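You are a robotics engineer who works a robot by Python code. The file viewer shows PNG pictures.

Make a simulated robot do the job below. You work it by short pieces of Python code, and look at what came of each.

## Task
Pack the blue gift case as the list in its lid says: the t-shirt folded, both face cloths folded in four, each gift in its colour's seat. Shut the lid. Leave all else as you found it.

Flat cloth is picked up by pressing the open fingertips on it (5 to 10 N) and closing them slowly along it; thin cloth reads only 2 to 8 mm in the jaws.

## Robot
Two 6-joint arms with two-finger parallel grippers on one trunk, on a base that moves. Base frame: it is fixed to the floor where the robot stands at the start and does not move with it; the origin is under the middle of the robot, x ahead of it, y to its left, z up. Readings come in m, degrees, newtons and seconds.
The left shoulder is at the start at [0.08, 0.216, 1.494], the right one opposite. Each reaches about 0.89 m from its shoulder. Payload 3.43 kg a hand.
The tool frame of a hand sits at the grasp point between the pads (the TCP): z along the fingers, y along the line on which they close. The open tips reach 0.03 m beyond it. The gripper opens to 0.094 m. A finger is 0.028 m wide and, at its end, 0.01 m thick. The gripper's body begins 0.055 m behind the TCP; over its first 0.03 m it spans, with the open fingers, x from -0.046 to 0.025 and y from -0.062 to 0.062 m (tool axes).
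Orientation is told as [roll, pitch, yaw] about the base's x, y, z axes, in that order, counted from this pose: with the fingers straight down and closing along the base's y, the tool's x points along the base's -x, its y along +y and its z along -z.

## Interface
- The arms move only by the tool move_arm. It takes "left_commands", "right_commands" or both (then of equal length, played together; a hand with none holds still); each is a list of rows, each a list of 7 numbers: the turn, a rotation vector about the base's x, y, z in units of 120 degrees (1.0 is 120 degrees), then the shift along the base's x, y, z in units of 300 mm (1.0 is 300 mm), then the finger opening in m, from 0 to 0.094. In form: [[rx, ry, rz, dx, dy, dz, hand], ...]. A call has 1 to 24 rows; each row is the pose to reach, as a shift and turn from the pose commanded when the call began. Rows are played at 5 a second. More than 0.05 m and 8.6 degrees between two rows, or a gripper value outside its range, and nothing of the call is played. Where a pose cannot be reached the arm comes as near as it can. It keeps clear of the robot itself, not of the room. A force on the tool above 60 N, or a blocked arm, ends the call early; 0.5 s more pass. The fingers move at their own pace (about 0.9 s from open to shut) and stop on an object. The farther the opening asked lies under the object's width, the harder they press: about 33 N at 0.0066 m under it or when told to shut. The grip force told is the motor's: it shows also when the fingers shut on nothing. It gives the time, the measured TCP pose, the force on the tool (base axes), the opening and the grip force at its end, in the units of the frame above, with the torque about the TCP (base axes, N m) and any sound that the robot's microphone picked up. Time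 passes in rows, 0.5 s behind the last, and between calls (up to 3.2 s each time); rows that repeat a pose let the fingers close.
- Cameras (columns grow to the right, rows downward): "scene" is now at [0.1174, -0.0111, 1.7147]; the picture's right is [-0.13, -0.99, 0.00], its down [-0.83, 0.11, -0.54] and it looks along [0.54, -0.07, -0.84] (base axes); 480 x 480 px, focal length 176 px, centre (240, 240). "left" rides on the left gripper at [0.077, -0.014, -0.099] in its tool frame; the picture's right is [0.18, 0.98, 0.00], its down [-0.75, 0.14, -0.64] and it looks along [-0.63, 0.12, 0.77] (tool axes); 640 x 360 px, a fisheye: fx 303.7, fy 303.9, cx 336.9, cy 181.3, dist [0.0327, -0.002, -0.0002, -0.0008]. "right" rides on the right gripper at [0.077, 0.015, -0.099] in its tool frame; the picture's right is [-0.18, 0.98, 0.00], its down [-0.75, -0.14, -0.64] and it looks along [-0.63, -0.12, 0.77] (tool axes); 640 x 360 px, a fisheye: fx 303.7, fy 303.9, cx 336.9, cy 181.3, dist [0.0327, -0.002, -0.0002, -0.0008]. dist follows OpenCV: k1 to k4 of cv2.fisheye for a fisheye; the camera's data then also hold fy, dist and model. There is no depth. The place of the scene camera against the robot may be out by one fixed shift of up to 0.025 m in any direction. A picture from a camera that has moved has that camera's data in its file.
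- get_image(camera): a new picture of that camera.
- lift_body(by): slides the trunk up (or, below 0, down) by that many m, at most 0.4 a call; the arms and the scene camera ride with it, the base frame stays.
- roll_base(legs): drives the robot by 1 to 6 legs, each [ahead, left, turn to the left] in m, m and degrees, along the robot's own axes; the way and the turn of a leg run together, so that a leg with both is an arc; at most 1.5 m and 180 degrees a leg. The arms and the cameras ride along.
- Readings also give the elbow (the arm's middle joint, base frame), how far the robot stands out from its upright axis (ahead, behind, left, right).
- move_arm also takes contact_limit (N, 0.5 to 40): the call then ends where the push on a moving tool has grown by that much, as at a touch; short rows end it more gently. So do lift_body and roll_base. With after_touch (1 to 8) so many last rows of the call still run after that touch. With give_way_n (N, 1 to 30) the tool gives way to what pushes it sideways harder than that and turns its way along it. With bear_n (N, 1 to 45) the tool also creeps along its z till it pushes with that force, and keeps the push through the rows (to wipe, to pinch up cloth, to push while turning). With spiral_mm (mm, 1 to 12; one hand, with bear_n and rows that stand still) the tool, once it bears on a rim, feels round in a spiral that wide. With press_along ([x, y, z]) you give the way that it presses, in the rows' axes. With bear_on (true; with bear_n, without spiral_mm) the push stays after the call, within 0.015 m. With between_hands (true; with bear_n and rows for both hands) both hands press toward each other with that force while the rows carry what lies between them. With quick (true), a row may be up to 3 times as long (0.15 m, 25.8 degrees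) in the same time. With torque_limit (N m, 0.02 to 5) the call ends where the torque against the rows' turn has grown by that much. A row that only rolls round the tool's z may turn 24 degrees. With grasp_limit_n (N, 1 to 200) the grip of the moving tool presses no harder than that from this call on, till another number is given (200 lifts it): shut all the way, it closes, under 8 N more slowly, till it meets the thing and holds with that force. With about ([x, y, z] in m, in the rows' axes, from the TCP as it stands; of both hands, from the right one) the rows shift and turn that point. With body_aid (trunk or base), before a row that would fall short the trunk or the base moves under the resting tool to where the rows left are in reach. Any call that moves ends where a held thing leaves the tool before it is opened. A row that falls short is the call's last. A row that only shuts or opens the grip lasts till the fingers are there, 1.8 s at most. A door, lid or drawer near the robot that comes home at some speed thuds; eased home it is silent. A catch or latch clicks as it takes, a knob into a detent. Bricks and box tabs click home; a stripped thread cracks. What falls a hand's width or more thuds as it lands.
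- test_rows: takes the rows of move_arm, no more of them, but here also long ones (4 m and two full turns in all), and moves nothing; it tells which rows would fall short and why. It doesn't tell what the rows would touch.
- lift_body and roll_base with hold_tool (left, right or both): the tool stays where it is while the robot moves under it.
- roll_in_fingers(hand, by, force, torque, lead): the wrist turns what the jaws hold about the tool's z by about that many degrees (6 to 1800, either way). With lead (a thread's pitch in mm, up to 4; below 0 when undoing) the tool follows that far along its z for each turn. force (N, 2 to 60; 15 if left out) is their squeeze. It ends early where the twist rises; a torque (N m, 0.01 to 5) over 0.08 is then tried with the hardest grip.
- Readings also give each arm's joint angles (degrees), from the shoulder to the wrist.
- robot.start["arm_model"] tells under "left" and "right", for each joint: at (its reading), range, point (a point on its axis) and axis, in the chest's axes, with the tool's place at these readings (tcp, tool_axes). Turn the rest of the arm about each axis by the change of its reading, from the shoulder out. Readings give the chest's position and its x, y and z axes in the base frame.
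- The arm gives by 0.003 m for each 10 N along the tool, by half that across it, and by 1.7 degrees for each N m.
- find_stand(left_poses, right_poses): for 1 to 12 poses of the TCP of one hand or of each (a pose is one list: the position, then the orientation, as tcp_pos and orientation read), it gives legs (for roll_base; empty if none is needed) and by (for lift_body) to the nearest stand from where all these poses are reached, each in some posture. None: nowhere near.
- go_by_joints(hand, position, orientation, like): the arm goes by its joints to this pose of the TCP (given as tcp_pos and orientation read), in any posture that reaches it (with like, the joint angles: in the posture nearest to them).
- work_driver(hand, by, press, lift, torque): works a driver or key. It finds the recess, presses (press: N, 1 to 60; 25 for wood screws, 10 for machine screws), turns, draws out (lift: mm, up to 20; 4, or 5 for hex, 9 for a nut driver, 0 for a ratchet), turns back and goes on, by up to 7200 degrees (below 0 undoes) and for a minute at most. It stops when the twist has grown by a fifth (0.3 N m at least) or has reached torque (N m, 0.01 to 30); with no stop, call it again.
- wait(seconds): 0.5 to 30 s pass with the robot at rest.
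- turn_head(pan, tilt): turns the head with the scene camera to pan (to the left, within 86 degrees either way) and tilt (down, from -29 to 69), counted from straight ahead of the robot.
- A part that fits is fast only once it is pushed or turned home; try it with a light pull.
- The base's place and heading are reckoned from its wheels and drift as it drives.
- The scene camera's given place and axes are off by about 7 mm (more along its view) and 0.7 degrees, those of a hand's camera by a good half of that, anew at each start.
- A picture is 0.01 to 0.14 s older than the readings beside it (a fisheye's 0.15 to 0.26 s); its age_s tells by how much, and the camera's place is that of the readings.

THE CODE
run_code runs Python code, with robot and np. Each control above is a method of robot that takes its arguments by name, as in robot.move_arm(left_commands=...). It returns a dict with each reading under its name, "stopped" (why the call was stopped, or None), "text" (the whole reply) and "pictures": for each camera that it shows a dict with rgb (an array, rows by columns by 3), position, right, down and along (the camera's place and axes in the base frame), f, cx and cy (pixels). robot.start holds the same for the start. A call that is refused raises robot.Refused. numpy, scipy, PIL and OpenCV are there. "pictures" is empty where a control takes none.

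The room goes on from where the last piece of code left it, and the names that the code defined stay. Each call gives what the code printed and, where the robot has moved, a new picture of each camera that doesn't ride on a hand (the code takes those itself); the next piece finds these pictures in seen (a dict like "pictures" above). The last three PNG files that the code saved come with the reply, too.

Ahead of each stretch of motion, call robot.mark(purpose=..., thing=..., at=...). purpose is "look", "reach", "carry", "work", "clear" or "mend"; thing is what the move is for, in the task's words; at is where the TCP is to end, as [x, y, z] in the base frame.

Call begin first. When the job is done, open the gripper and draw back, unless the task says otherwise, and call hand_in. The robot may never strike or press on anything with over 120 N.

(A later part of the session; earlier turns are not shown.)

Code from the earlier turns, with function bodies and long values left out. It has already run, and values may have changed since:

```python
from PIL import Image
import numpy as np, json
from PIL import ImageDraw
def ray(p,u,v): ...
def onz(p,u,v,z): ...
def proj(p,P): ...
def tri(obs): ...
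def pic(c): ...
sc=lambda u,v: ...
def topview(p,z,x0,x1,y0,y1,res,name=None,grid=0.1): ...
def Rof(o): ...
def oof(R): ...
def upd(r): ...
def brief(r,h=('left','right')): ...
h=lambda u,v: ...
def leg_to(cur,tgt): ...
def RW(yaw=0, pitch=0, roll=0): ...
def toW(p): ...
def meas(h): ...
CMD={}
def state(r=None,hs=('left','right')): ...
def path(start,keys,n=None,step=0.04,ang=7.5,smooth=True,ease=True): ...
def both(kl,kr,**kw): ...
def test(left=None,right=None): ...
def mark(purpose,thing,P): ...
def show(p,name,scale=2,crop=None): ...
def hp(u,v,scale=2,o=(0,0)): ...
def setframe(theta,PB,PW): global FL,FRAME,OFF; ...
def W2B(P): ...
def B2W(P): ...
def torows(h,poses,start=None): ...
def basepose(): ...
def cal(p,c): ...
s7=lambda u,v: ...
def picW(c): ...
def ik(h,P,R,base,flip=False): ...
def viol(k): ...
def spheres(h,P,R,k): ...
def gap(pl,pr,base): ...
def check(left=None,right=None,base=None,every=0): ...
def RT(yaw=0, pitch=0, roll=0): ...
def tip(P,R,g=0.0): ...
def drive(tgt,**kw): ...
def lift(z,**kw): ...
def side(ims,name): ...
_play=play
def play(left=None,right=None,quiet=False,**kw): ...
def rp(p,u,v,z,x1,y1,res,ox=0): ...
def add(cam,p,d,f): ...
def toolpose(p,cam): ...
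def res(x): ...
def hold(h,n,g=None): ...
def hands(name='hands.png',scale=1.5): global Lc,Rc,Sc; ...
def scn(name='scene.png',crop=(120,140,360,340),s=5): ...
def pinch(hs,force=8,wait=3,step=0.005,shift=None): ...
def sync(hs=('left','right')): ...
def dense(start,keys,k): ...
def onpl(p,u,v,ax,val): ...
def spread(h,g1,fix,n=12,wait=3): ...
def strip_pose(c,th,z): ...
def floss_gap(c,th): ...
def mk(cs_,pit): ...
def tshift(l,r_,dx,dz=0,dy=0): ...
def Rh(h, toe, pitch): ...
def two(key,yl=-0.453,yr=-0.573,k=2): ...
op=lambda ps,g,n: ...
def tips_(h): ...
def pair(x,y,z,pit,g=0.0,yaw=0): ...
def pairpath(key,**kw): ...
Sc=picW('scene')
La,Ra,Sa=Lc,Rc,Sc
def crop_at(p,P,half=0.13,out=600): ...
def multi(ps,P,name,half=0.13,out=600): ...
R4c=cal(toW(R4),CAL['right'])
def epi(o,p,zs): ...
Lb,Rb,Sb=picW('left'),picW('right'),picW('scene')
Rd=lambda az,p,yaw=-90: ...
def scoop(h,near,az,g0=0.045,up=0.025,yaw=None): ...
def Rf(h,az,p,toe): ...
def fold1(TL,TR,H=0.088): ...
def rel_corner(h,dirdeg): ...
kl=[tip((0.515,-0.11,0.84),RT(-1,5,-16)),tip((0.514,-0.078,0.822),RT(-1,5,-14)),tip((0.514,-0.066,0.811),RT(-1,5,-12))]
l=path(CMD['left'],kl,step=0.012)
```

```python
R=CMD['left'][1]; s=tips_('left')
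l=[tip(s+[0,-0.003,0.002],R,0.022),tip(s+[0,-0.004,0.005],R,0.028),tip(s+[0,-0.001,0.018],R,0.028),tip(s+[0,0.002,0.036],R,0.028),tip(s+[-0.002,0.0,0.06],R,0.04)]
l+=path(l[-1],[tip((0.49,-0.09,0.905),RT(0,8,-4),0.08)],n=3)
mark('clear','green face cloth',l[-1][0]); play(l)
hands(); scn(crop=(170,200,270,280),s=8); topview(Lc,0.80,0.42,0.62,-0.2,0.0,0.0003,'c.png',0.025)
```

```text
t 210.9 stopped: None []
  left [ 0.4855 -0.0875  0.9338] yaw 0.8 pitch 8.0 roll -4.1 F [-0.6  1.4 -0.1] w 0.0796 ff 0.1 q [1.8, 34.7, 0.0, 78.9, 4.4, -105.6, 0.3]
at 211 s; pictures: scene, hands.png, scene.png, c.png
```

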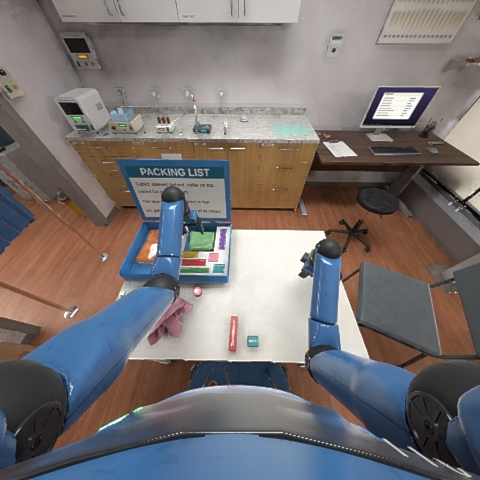

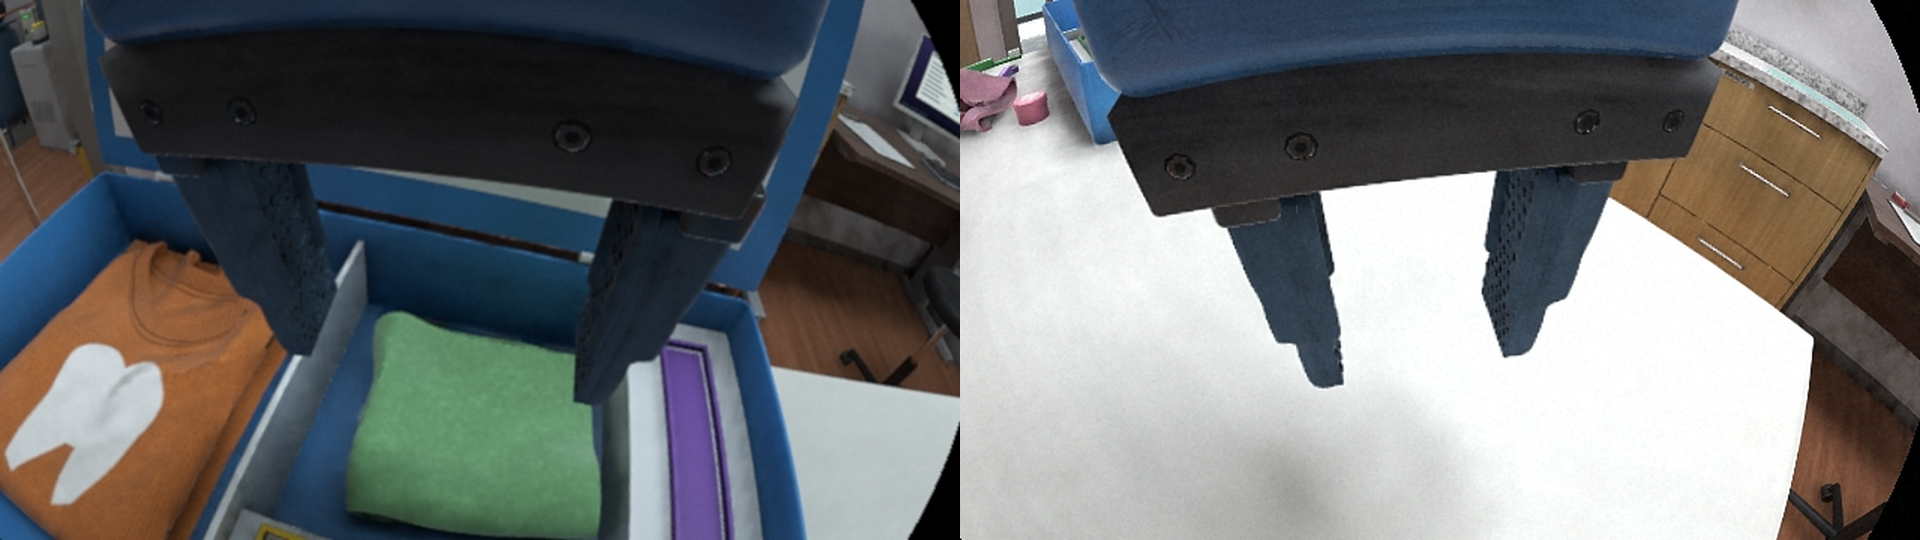

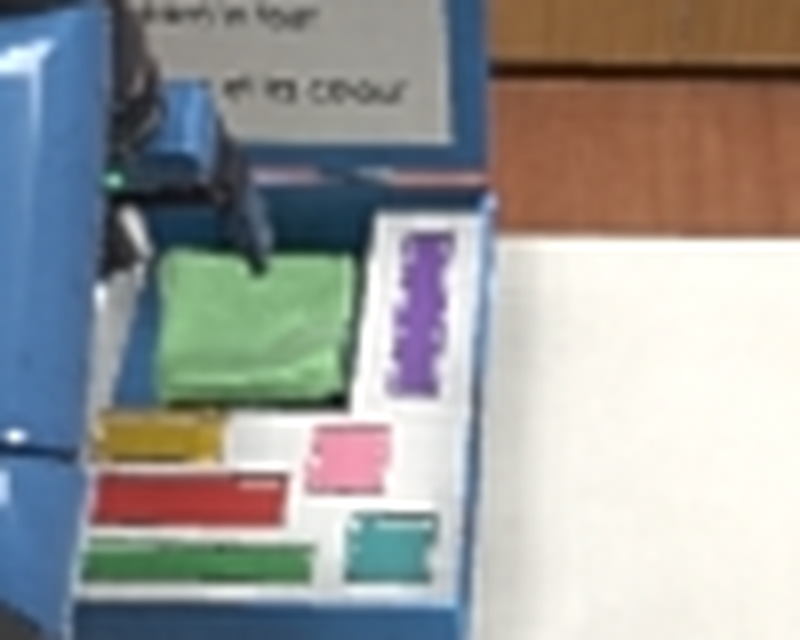

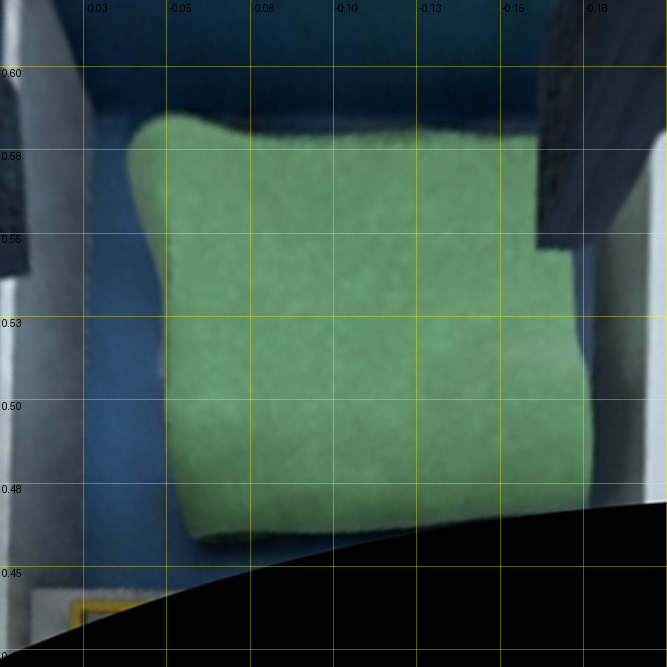

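```python
Lg1=Lc
mark('reach','pink face cloth',[0.15,-0.06,0.93])
drive([-0.27,-0.39,0]); Lg2=picW('left')
lift(1.39)
l,r_=both([tip((0.14,-0.06,0.92),RW(0,8),0.085)],[tip((0.17,-0.42,0.90),RW(75,18),0.085)],step=0.04)
check(l,r_); play(l,r_)
hands(); La,Ra,Sa=Lc,Rc,Sc
fp=multi([Lc,Rc,Sc],[0.14,-0.04,0.8],'b.png',half=0.12)
show(Lg2,'left.png',2)
```

```text
leg [-0.104 -0.085  0.097] None base [-0.279 -0.397 -0.085  1.32 ] [0.69, 0.38, 0.35, 0.37]
None base [-0.275 -0.394 -0.085  1.39 ]
worst violation L 0.2 R -7.1, gap 0.269
t 215.7 stopped: None []
  left [ 0.1365 -0.0605  0.9502] yaw 0.2 pitch 8.0 roll 0.0 F [-1.2 -0.4 -0.3] w 0.0856 ff 0.0 q [21.4, -1.0, 0.0, 120.9, 3.1, -112.4, -19.8]
  right [ 0.1683 -0.4289  0.9289] yaw 74.9 pitch 18.0 roll -0.1 F [ 0.1 -1.8 -1.1] w 0.0848 ff 0.0 q [-19.2, 3.8, 0.0, 109.8, 15.1, -102.7, -51.0]
at 216 s; pictures: scene, hands.png, b.png, left.png
```

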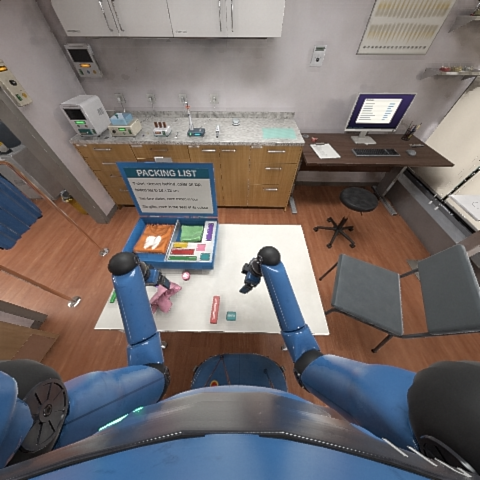

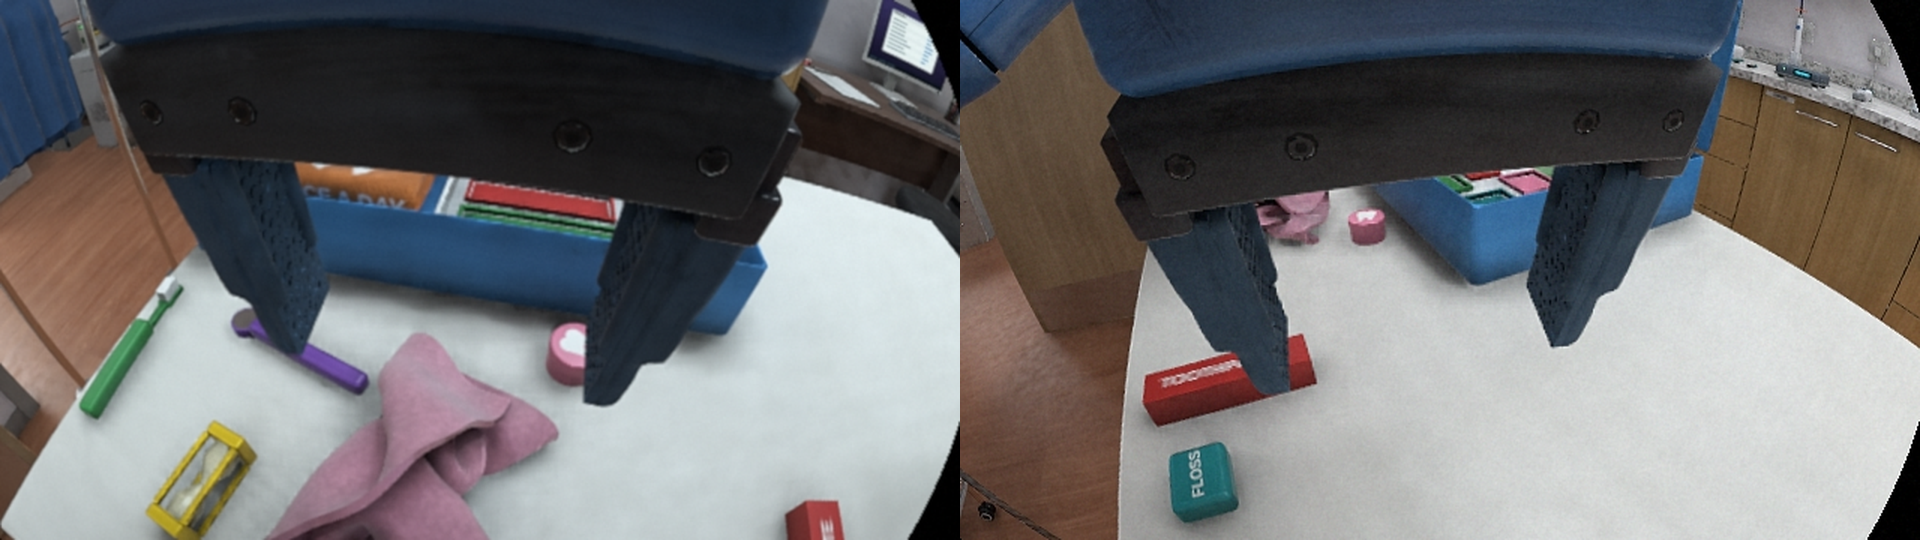

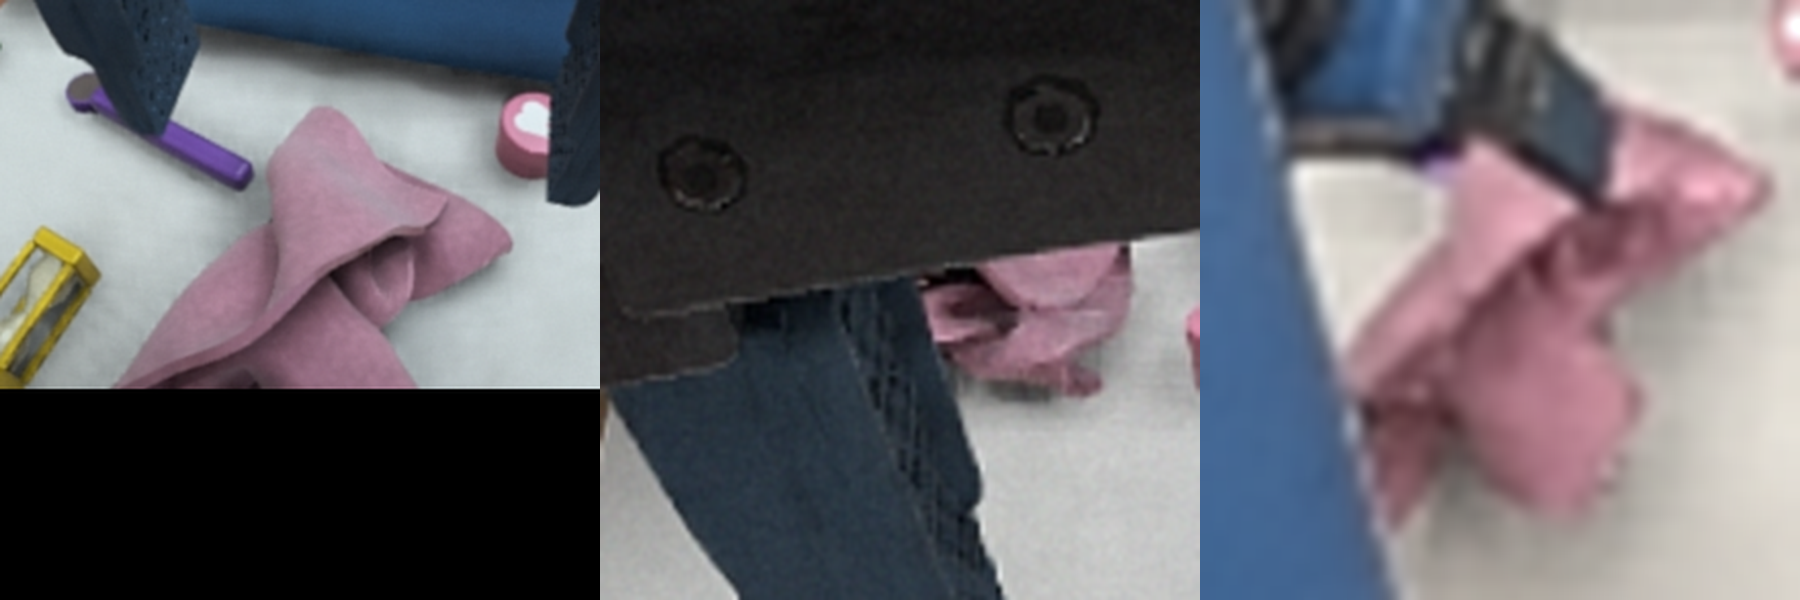

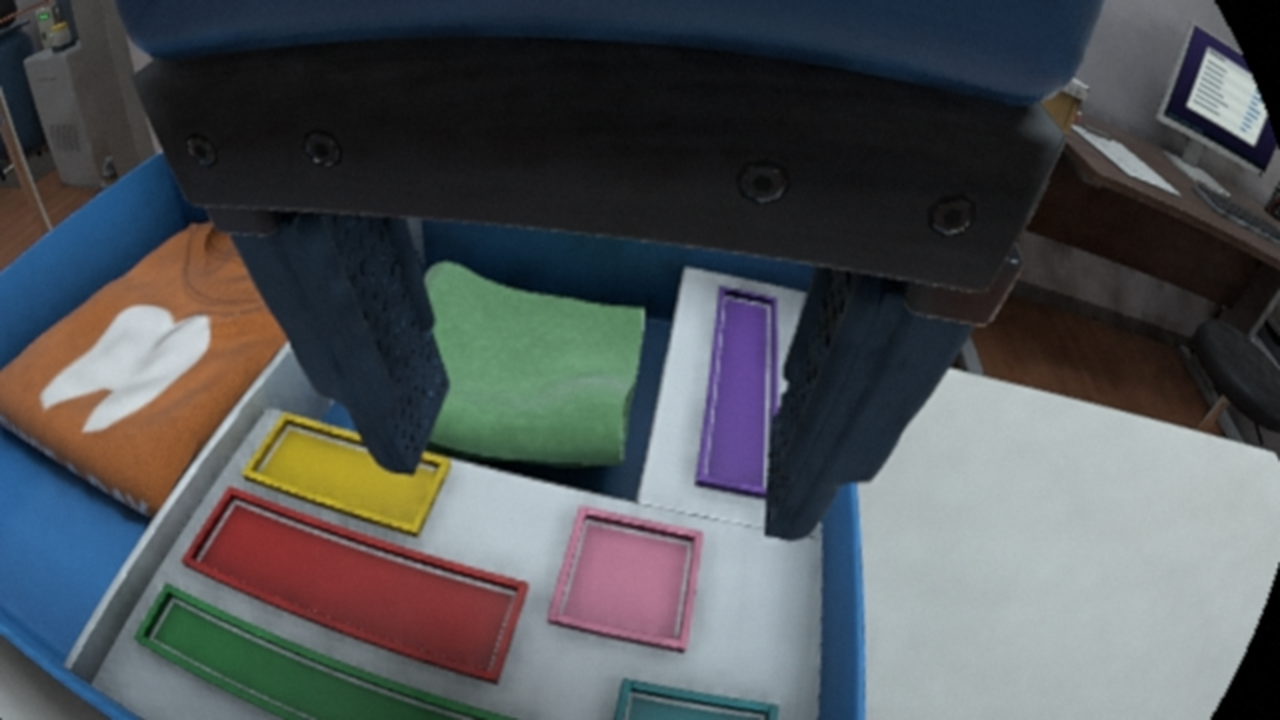

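```python
f2=multi([Lc,Rc],[0.175,-0.075,0.815],'c.png',half=0.05,out=800)
o=fp(0,447,200)
im=Image.open('c.png'); d=ImageDraw.Draw(im)
for z in(0.80,0.81,0.82,0.83,0.84):
    P=onz(*o,z); uv=proj(Rc,P); 
    g=np.array([f2(1,800,0)[1:],f2(1,1600,800)[1:]]); q=(uv-g[0])/(g[1]-g[0])*800+[800,0]
    d.ellipse([q[0]-3,q[1]-3,q[0]+3,q[1]+3],fill='yellow'); d.text((q[0]+6,q[1]),str(z),fill='yellow'); print(z,P.round(3))
im.save('c.png')
```

```text
0.8 [ 0.198 -0.089  0.8  ]
0.81 [ 0.192 -0.089  0.81 ]
0.82 [ 0.185 -0.088  0.82 ]
0.83 [ 0.179 -0.087  0.83 ]
0.84 [ 0.173 -0.087  0.84 ]
at 216 s; pictures: c.png
```

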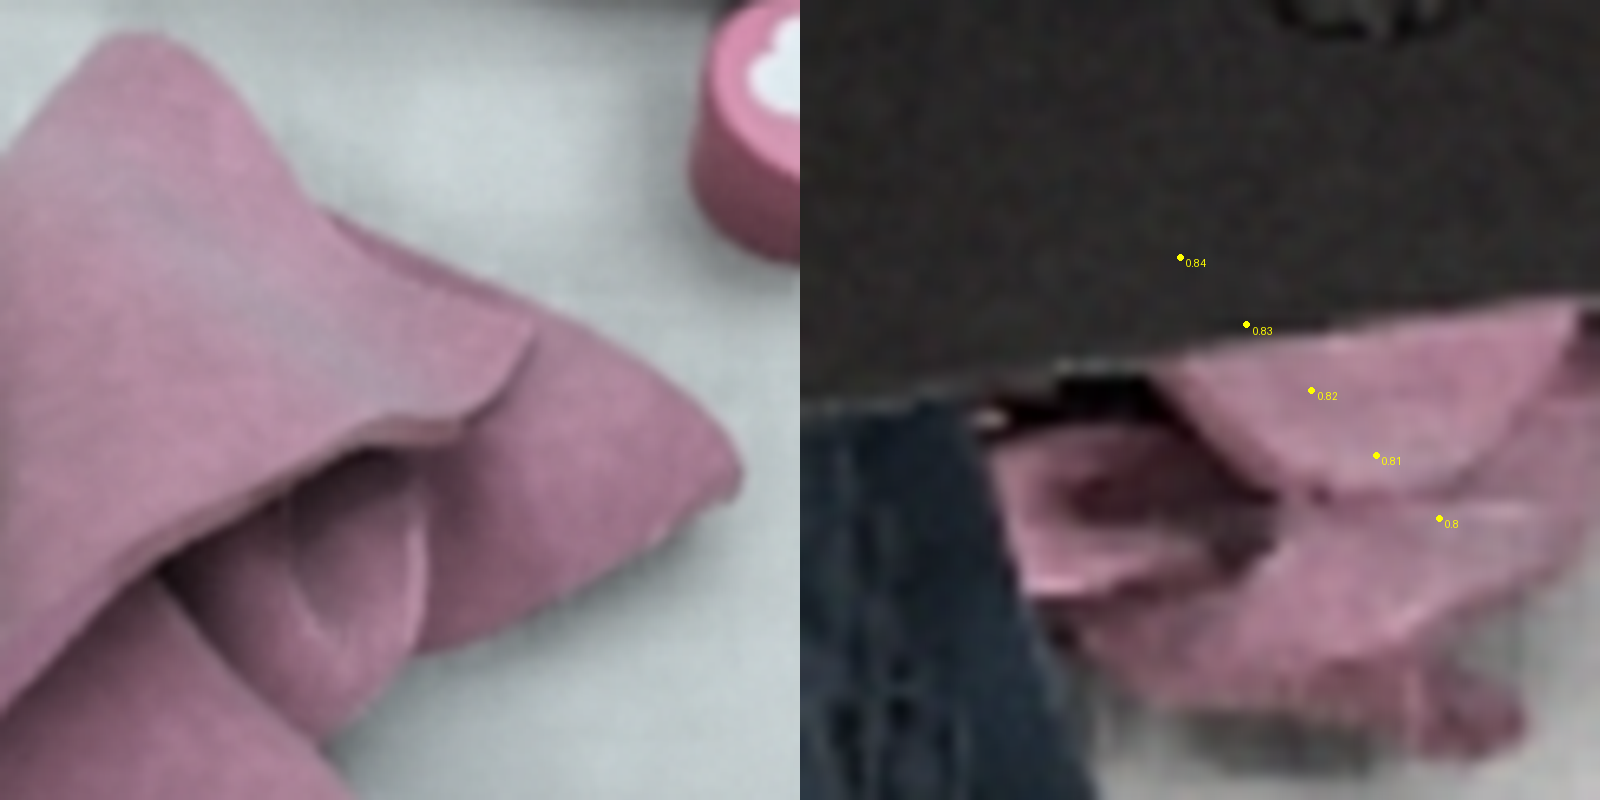

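```python
sync()
l=path(CMD['left'],[tip((0.178,-0.085,0.862),RT(10,2),0.055)],step=0.025)
mark('reach','pink face cloth',l[-1][0]); play(l)
hands()
f3=multi([La,Lc],[0.178,-0.08,0.82],'c.png',half=0.05,out=800)
```

```text
t 217.1 stopped: None []
  left [ 0.1761 -0.084   0.8925] yaw 9.8 pitch 1.9 roll -0.3 F [-0.6 -0.6 -0.1] w 0.0554 ff 0.0 q [14.6, 4.1, 0.0, 104.4, 0.5, -106.6, -4.6]
at 217 s; pictures: scene, hands.png, c.png
```

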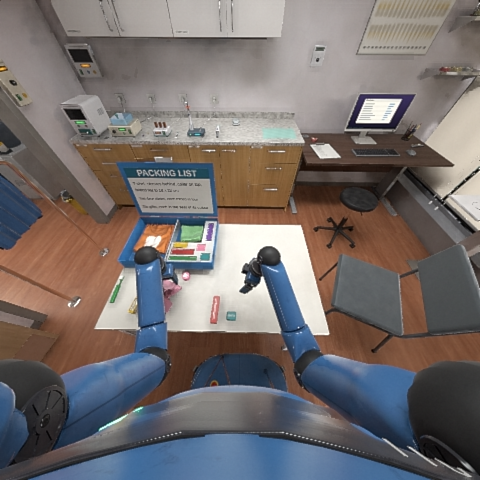

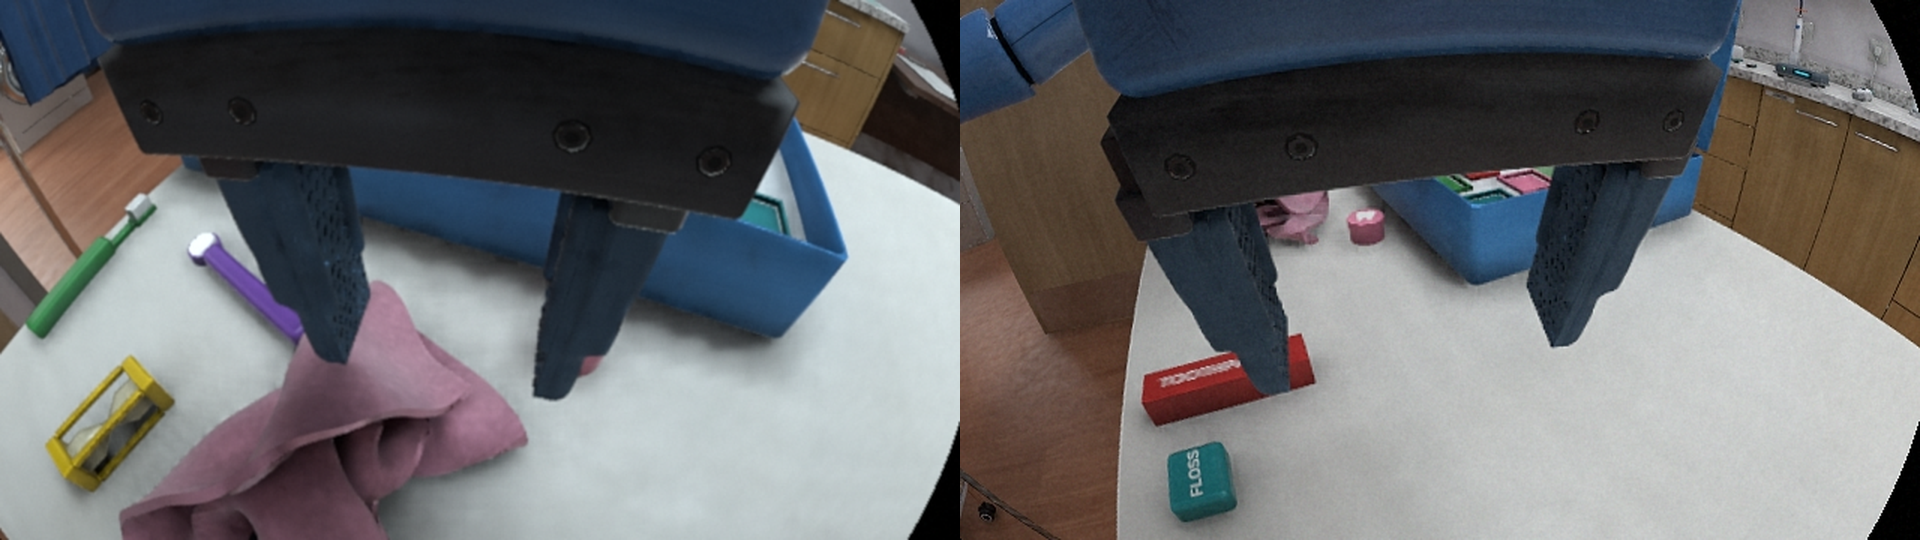

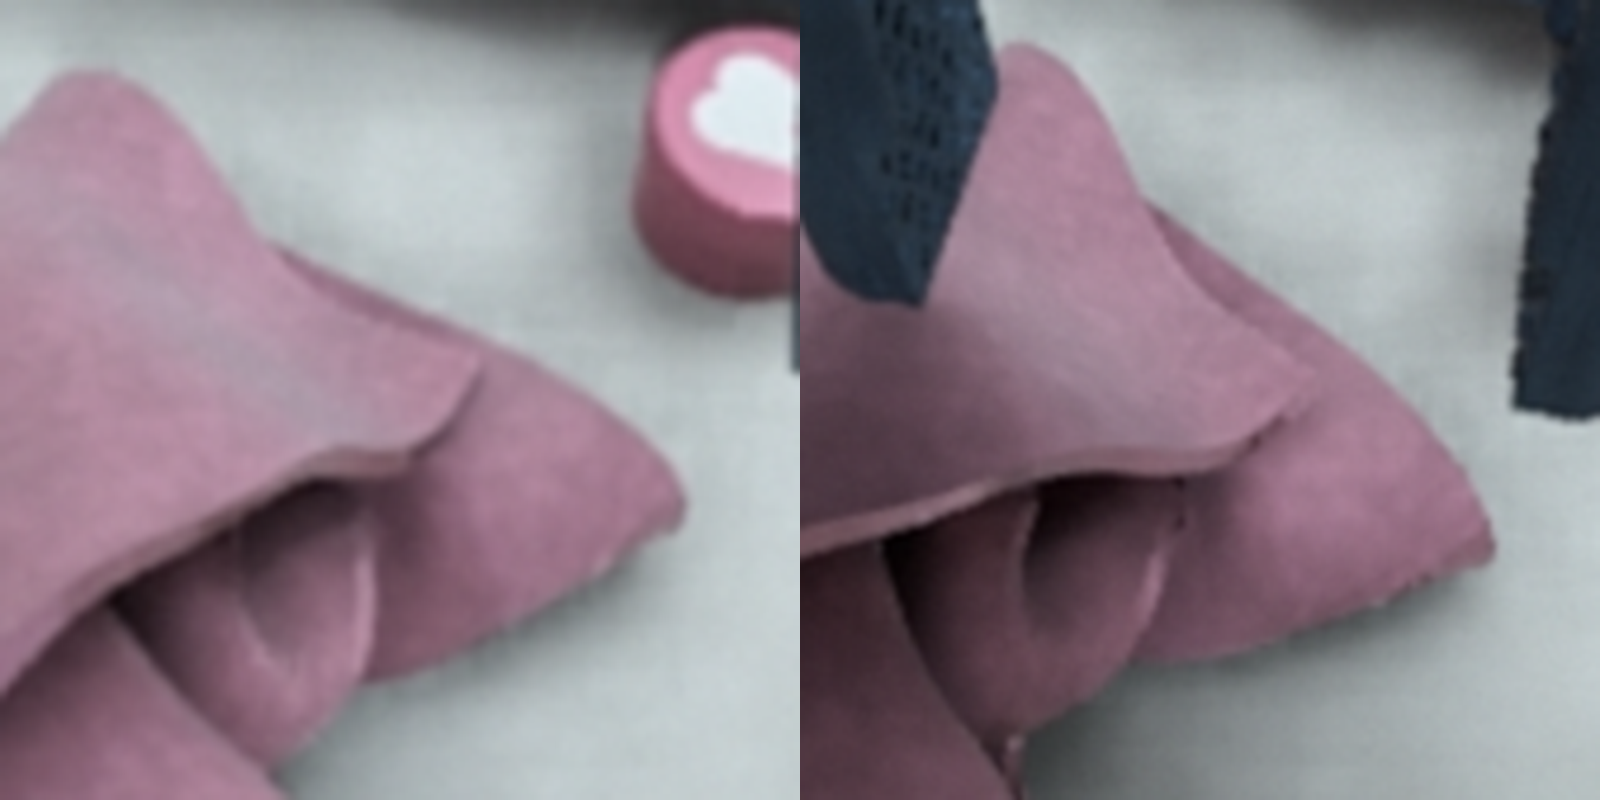

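```python
print('corner',tri([f3(0,480,357),f3(1,1318,375)]))
print('bend',tri([f3(0,410,462),f3(1,1225,462)]))
print('low tip',tri([f3(0,686,505),f3(1,1496,548)]))
f4=multi([R4c,Lb],[0.178,-0.07,0.82],'d.png',half=0.06,out=800)
```

```text
corner (array([ 0.1935, -0.0891,  0.8077]), array([0.0009, 0.0009]))
bend (array([ 0.1777, -0.0819,  0.8057]), array([0.0005, 0.0005]))
low tip (array([ 0.1802, -0.1189,  0.8003]), array([0.0005, 0.0005]))
at 217 s; pictures: d.png
```

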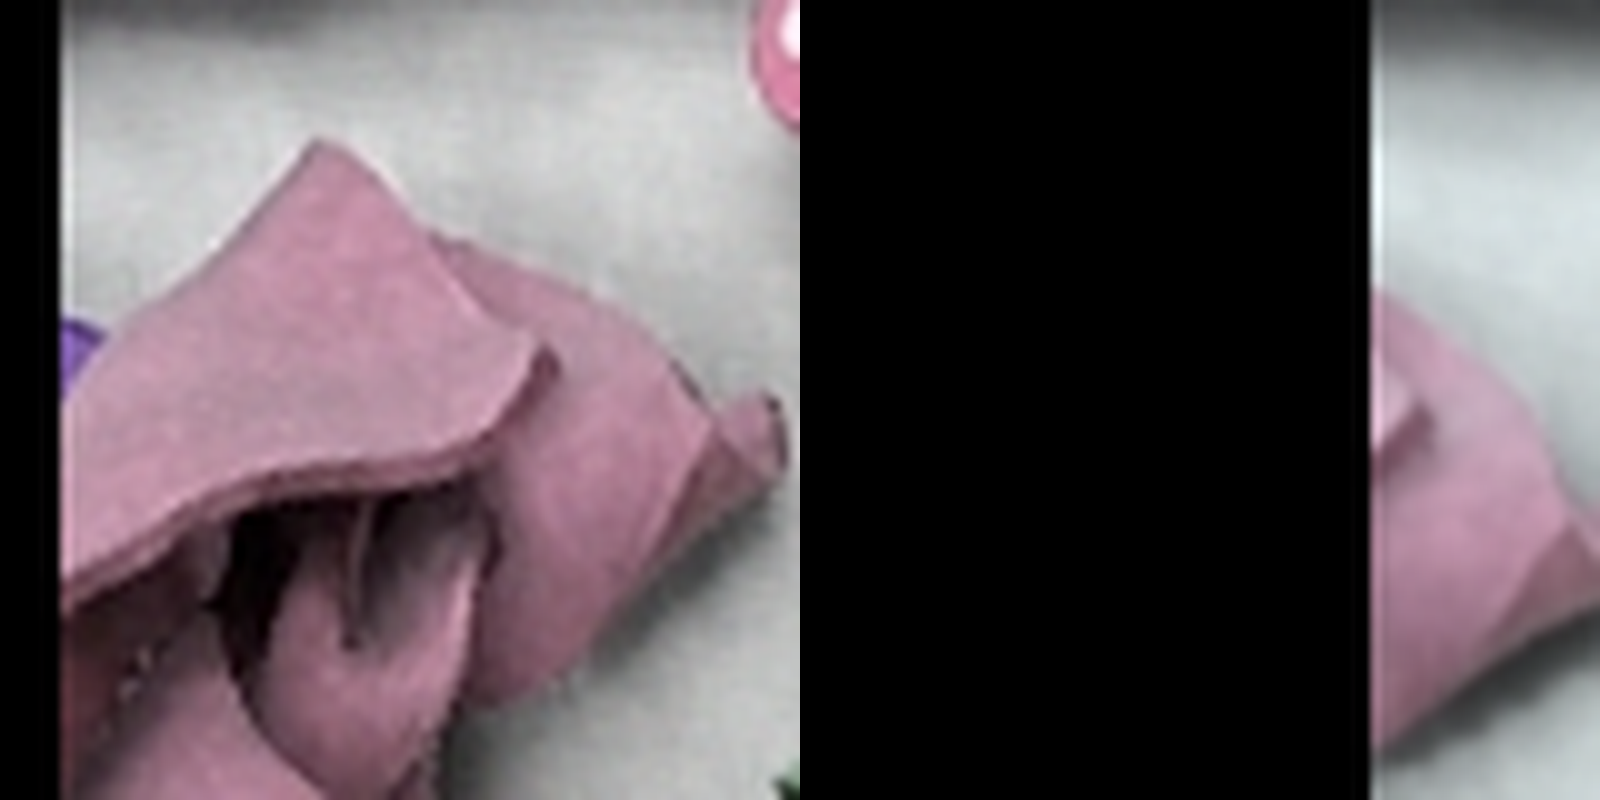

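```python
sync()
l=scoop('left',[0.186,-0.066,0.803],-70,g0=0.042,up=0.03,yaw=20)
mark('reach','pink face cloth',l[-1][0]); play(l)
hands(); show(Lc,'c.png',5,(200,180,420,350))
```

```text
t 219.3 stopped: None []
  left [ 0.1871 -0.0684  0.8323] yaw 20.2 pitch 0.1 roll 0.0 F [ 0.4 -0.6  2. ] w 0.0032 ff 4.9 q [16.2, 6.4, 0.0, 90.8, 0.0, -97.1, 4.1]
at 219 s; pictures: scene, hands.png, c.png
```

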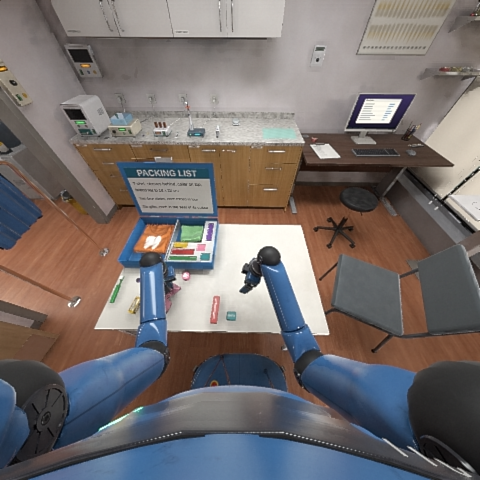

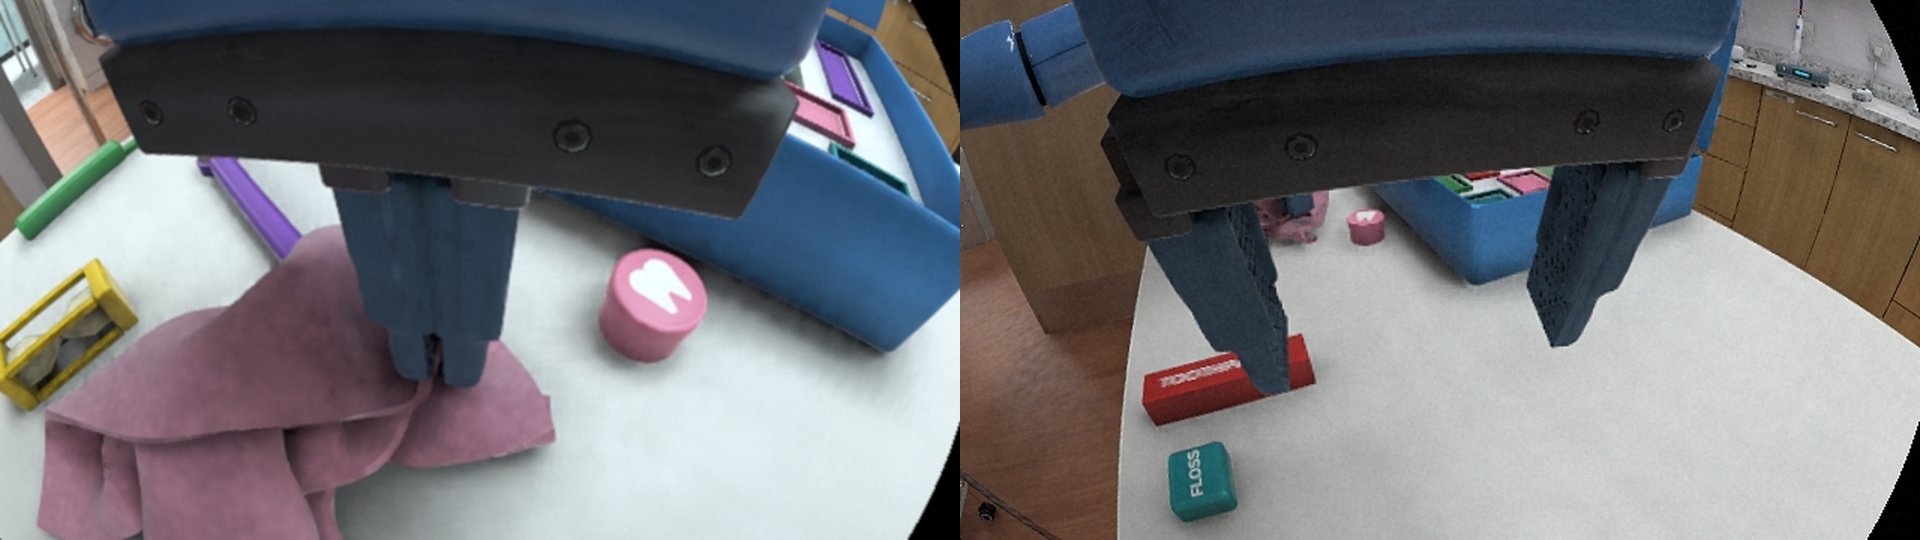

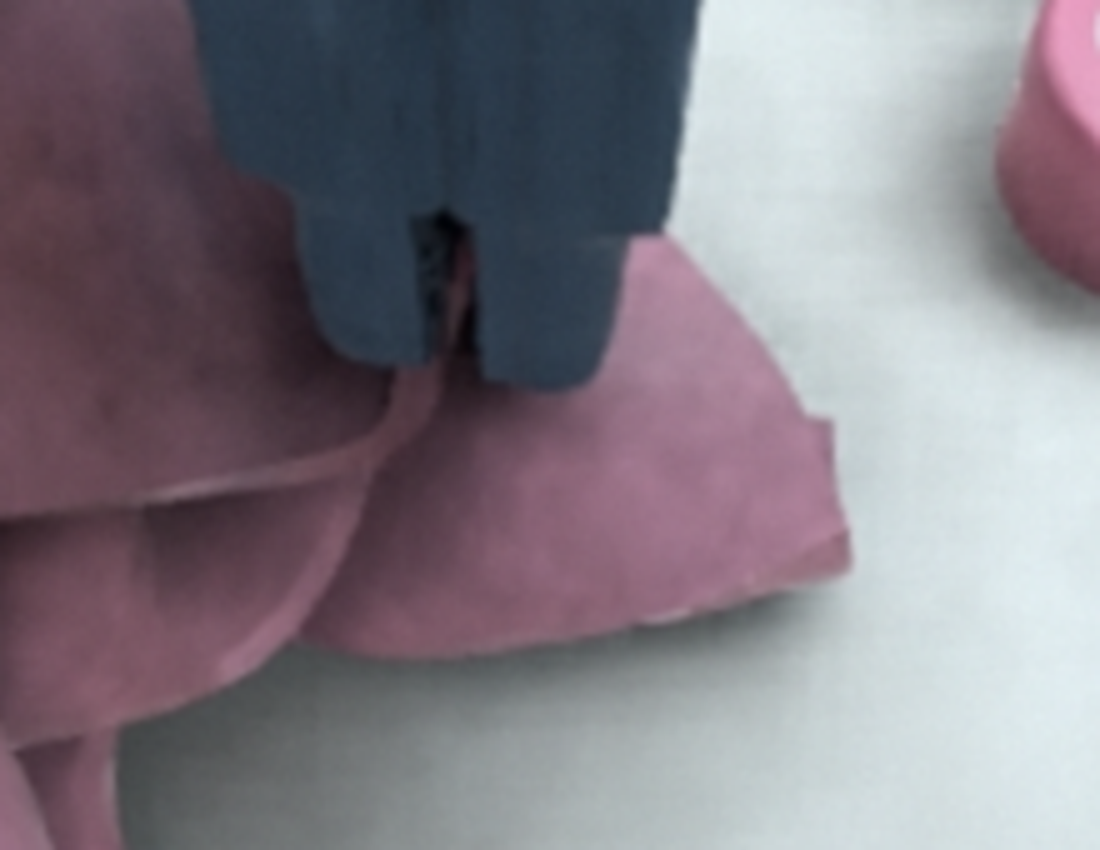

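```python
import inspect
print(state())
hands()
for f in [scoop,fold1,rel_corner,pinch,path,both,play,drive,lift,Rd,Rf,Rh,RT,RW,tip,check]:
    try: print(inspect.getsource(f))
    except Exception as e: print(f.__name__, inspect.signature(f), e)
```

```text
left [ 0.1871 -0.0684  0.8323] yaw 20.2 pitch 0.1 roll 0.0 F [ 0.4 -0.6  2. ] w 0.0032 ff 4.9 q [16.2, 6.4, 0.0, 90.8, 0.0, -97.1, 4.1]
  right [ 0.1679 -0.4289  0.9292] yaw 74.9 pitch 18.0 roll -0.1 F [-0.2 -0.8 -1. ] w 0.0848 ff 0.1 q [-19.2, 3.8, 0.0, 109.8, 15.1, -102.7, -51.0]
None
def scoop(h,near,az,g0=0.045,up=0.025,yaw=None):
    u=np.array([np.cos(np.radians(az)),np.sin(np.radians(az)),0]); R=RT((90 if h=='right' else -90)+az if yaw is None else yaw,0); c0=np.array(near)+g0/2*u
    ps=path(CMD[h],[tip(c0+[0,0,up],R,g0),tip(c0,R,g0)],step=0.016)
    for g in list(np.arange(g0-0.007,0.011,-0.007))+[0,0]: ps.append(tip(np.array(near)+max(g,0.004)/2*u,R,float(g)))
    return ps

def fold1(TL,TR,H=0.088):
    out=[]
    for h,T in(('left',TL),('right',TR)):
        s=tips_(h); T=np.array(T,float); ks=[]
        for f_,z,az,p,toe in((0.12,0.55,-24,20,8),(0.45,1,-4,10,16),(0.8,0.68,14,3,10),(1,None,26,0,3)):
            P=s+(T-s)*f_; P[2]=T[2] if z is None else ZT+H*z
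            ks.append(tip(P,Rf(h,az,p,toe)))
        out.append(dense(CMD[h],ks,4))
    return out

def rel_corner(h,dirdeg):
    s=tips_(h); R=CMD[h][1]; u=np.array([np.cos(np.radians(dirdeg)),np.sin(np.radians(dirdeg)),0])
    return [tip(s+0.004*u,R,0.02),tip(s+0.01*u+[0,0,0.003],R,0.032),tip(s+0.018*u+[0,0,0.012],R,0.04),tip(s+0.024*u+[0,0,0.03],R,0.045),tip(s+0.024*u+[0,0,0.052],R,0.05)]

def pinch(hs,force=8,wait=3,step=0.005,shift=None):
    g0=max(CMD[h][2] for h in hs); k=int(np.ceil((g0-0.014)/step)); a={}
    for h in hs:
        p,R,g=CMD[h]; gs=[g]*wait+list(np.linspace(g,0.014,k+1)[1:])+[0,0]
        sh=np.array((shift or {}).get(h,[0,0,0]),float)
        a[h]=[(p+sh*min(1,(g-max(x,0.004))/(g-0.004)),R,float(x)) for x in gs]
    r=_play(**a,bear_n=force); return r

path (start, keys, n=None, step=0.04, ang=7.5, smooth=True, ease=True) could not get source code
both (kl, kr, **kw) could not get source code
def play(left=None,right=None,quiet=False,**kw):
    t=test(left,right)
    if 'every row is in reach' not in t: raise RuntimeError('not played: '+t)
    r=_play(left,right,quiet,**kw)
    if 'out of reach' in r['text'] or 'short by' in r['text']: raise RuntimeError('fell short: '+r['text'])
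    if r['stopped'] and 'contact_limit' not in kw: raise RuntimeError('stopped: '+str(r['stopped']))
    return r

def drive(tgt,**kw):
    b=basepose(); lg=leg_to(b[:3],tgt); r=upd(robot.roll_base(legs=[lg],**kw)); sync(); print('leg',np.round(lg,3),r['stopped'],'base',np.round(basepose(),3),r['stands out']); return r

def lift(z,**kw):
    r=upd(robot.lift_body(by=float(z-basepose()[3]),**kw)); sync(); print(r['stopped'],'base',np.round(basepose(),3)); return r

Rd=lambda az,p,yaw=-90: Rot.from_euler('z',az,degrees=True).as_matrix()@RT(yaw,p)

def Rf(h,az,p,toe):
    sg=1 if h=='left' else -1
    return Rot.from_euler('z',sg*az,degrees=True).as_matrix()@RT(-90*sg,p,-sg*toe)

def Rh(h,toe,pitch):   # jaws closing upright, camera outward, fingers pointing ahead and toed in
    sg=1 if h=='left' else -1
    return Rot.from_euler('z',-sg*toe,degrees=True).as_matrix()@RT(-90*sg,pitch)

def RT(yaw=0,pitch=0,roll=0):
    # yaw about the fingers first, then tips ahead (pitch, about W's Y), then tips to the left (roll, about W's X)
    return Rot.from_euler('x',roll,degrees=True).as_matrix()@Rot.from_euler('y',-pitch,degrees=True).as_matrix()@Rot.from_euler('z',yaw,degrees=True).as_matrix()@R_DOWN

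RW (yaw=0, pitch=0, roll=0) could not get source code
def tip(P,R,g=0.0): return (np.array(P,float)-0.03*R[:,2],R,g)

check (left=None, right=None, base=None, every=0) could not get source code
at 219 s; pictures: hands.png
```

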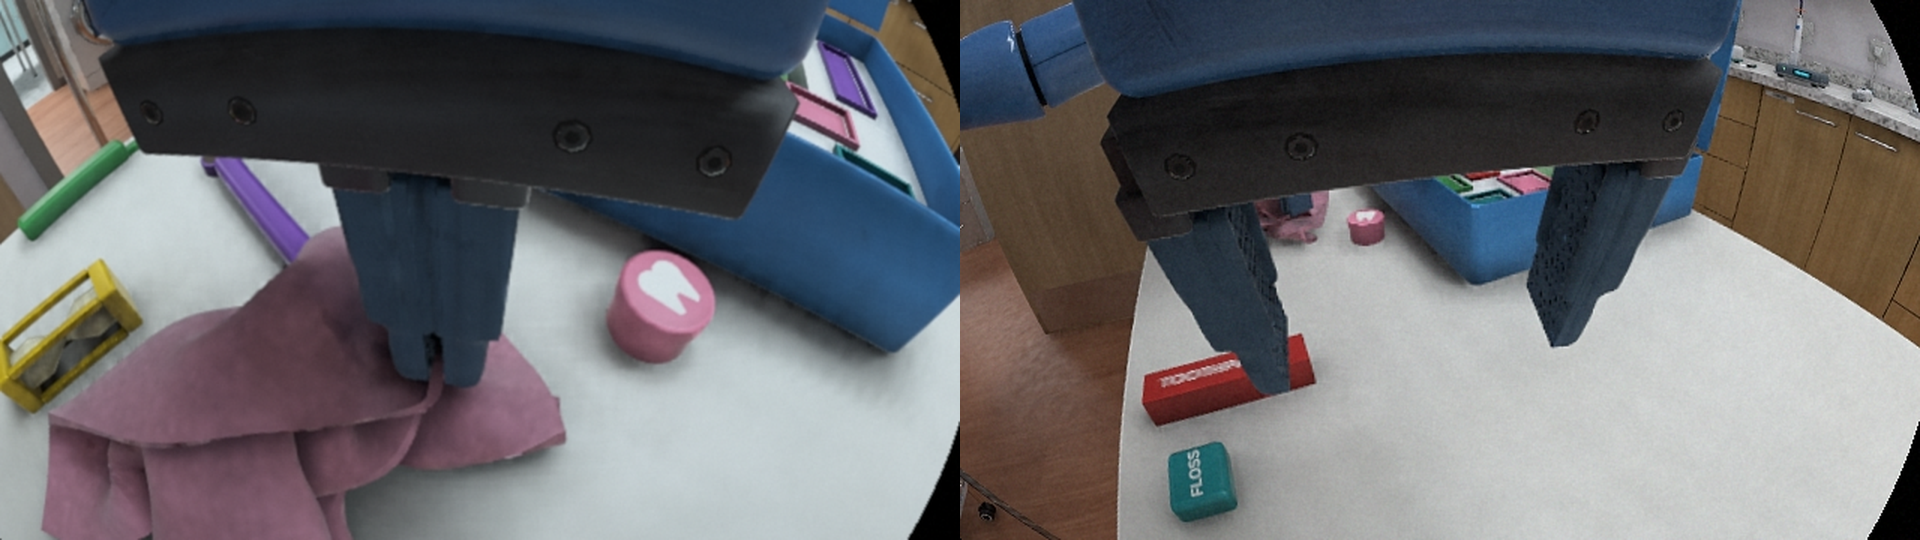

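```python
print(basepose())
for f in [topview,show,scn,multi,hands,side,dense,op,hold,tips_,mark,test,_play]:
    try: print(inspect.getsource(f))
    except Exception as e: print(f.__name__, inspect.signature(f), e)
topview(Sc,0.79,-0.05,0.7,-0.85,0.3,0.001,'top_a.png',0.05)
show(Sc,'scn_a.png',2)
```

```text
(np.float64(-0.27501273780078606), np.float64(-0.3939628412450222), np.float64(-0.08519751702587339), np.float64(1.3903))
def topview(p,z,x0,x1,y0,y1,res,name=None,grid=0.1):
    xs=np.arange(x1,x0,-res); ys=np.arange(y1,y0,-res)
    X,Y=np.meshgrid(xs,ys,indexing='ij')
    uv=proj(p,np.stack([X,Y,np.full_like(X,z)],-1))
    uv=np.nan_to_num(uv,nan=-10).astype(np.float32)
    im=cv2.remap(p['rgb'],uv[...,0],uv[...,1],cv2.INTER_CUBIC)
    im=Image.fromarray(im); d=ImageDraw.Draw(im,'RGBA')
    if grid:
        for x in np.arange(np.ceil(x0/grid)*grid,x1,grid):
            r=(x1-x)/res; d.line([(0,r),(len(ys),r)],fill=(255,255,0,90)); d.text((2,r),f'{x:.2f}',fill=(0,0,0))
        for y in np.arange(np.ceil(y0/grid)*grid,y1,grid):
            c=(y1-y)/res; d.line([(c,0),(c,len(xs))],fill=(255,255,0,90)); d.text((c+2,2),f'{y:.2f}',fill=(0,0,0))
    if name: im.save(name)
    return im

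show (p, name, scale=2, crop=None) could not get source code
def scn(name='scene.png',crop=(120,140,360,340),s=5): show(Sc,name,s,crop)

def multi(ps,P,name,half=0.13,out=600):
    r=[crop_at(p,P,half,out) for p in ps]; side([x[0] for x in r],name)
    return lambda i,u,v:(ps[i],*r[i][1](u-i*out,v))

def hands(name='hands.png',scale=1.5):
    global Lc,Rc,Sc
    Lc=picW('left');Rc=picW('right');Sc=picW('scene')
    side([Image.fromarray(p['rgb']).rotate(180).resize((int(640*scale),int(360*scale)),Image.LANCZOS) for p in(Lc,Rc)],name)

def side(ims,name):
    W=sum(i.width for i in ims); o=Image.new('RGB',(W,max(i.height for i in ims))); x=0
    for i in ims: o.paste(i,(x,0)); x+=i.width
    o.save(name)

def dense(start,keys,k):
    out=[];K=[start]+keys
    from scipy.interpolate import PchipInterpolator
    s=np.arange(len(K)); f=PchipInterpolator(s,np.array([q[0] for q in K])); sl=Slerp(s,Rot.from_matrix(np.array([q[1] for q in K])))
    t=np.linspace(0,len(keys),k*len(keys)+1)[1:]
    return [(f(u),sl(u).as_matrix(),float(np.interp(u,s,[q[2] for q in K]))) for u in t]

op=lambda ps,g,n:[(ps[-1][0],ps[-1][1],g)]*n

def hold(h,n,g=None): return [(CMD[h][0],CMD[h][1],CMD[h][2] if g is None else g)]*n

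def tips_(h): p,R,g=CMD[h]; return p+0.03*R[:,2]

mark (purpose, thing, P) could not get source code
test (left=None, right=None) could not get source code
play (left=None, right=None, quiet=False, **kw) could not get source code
at 219 s; pictures: top_a.png, scn_a.png
```

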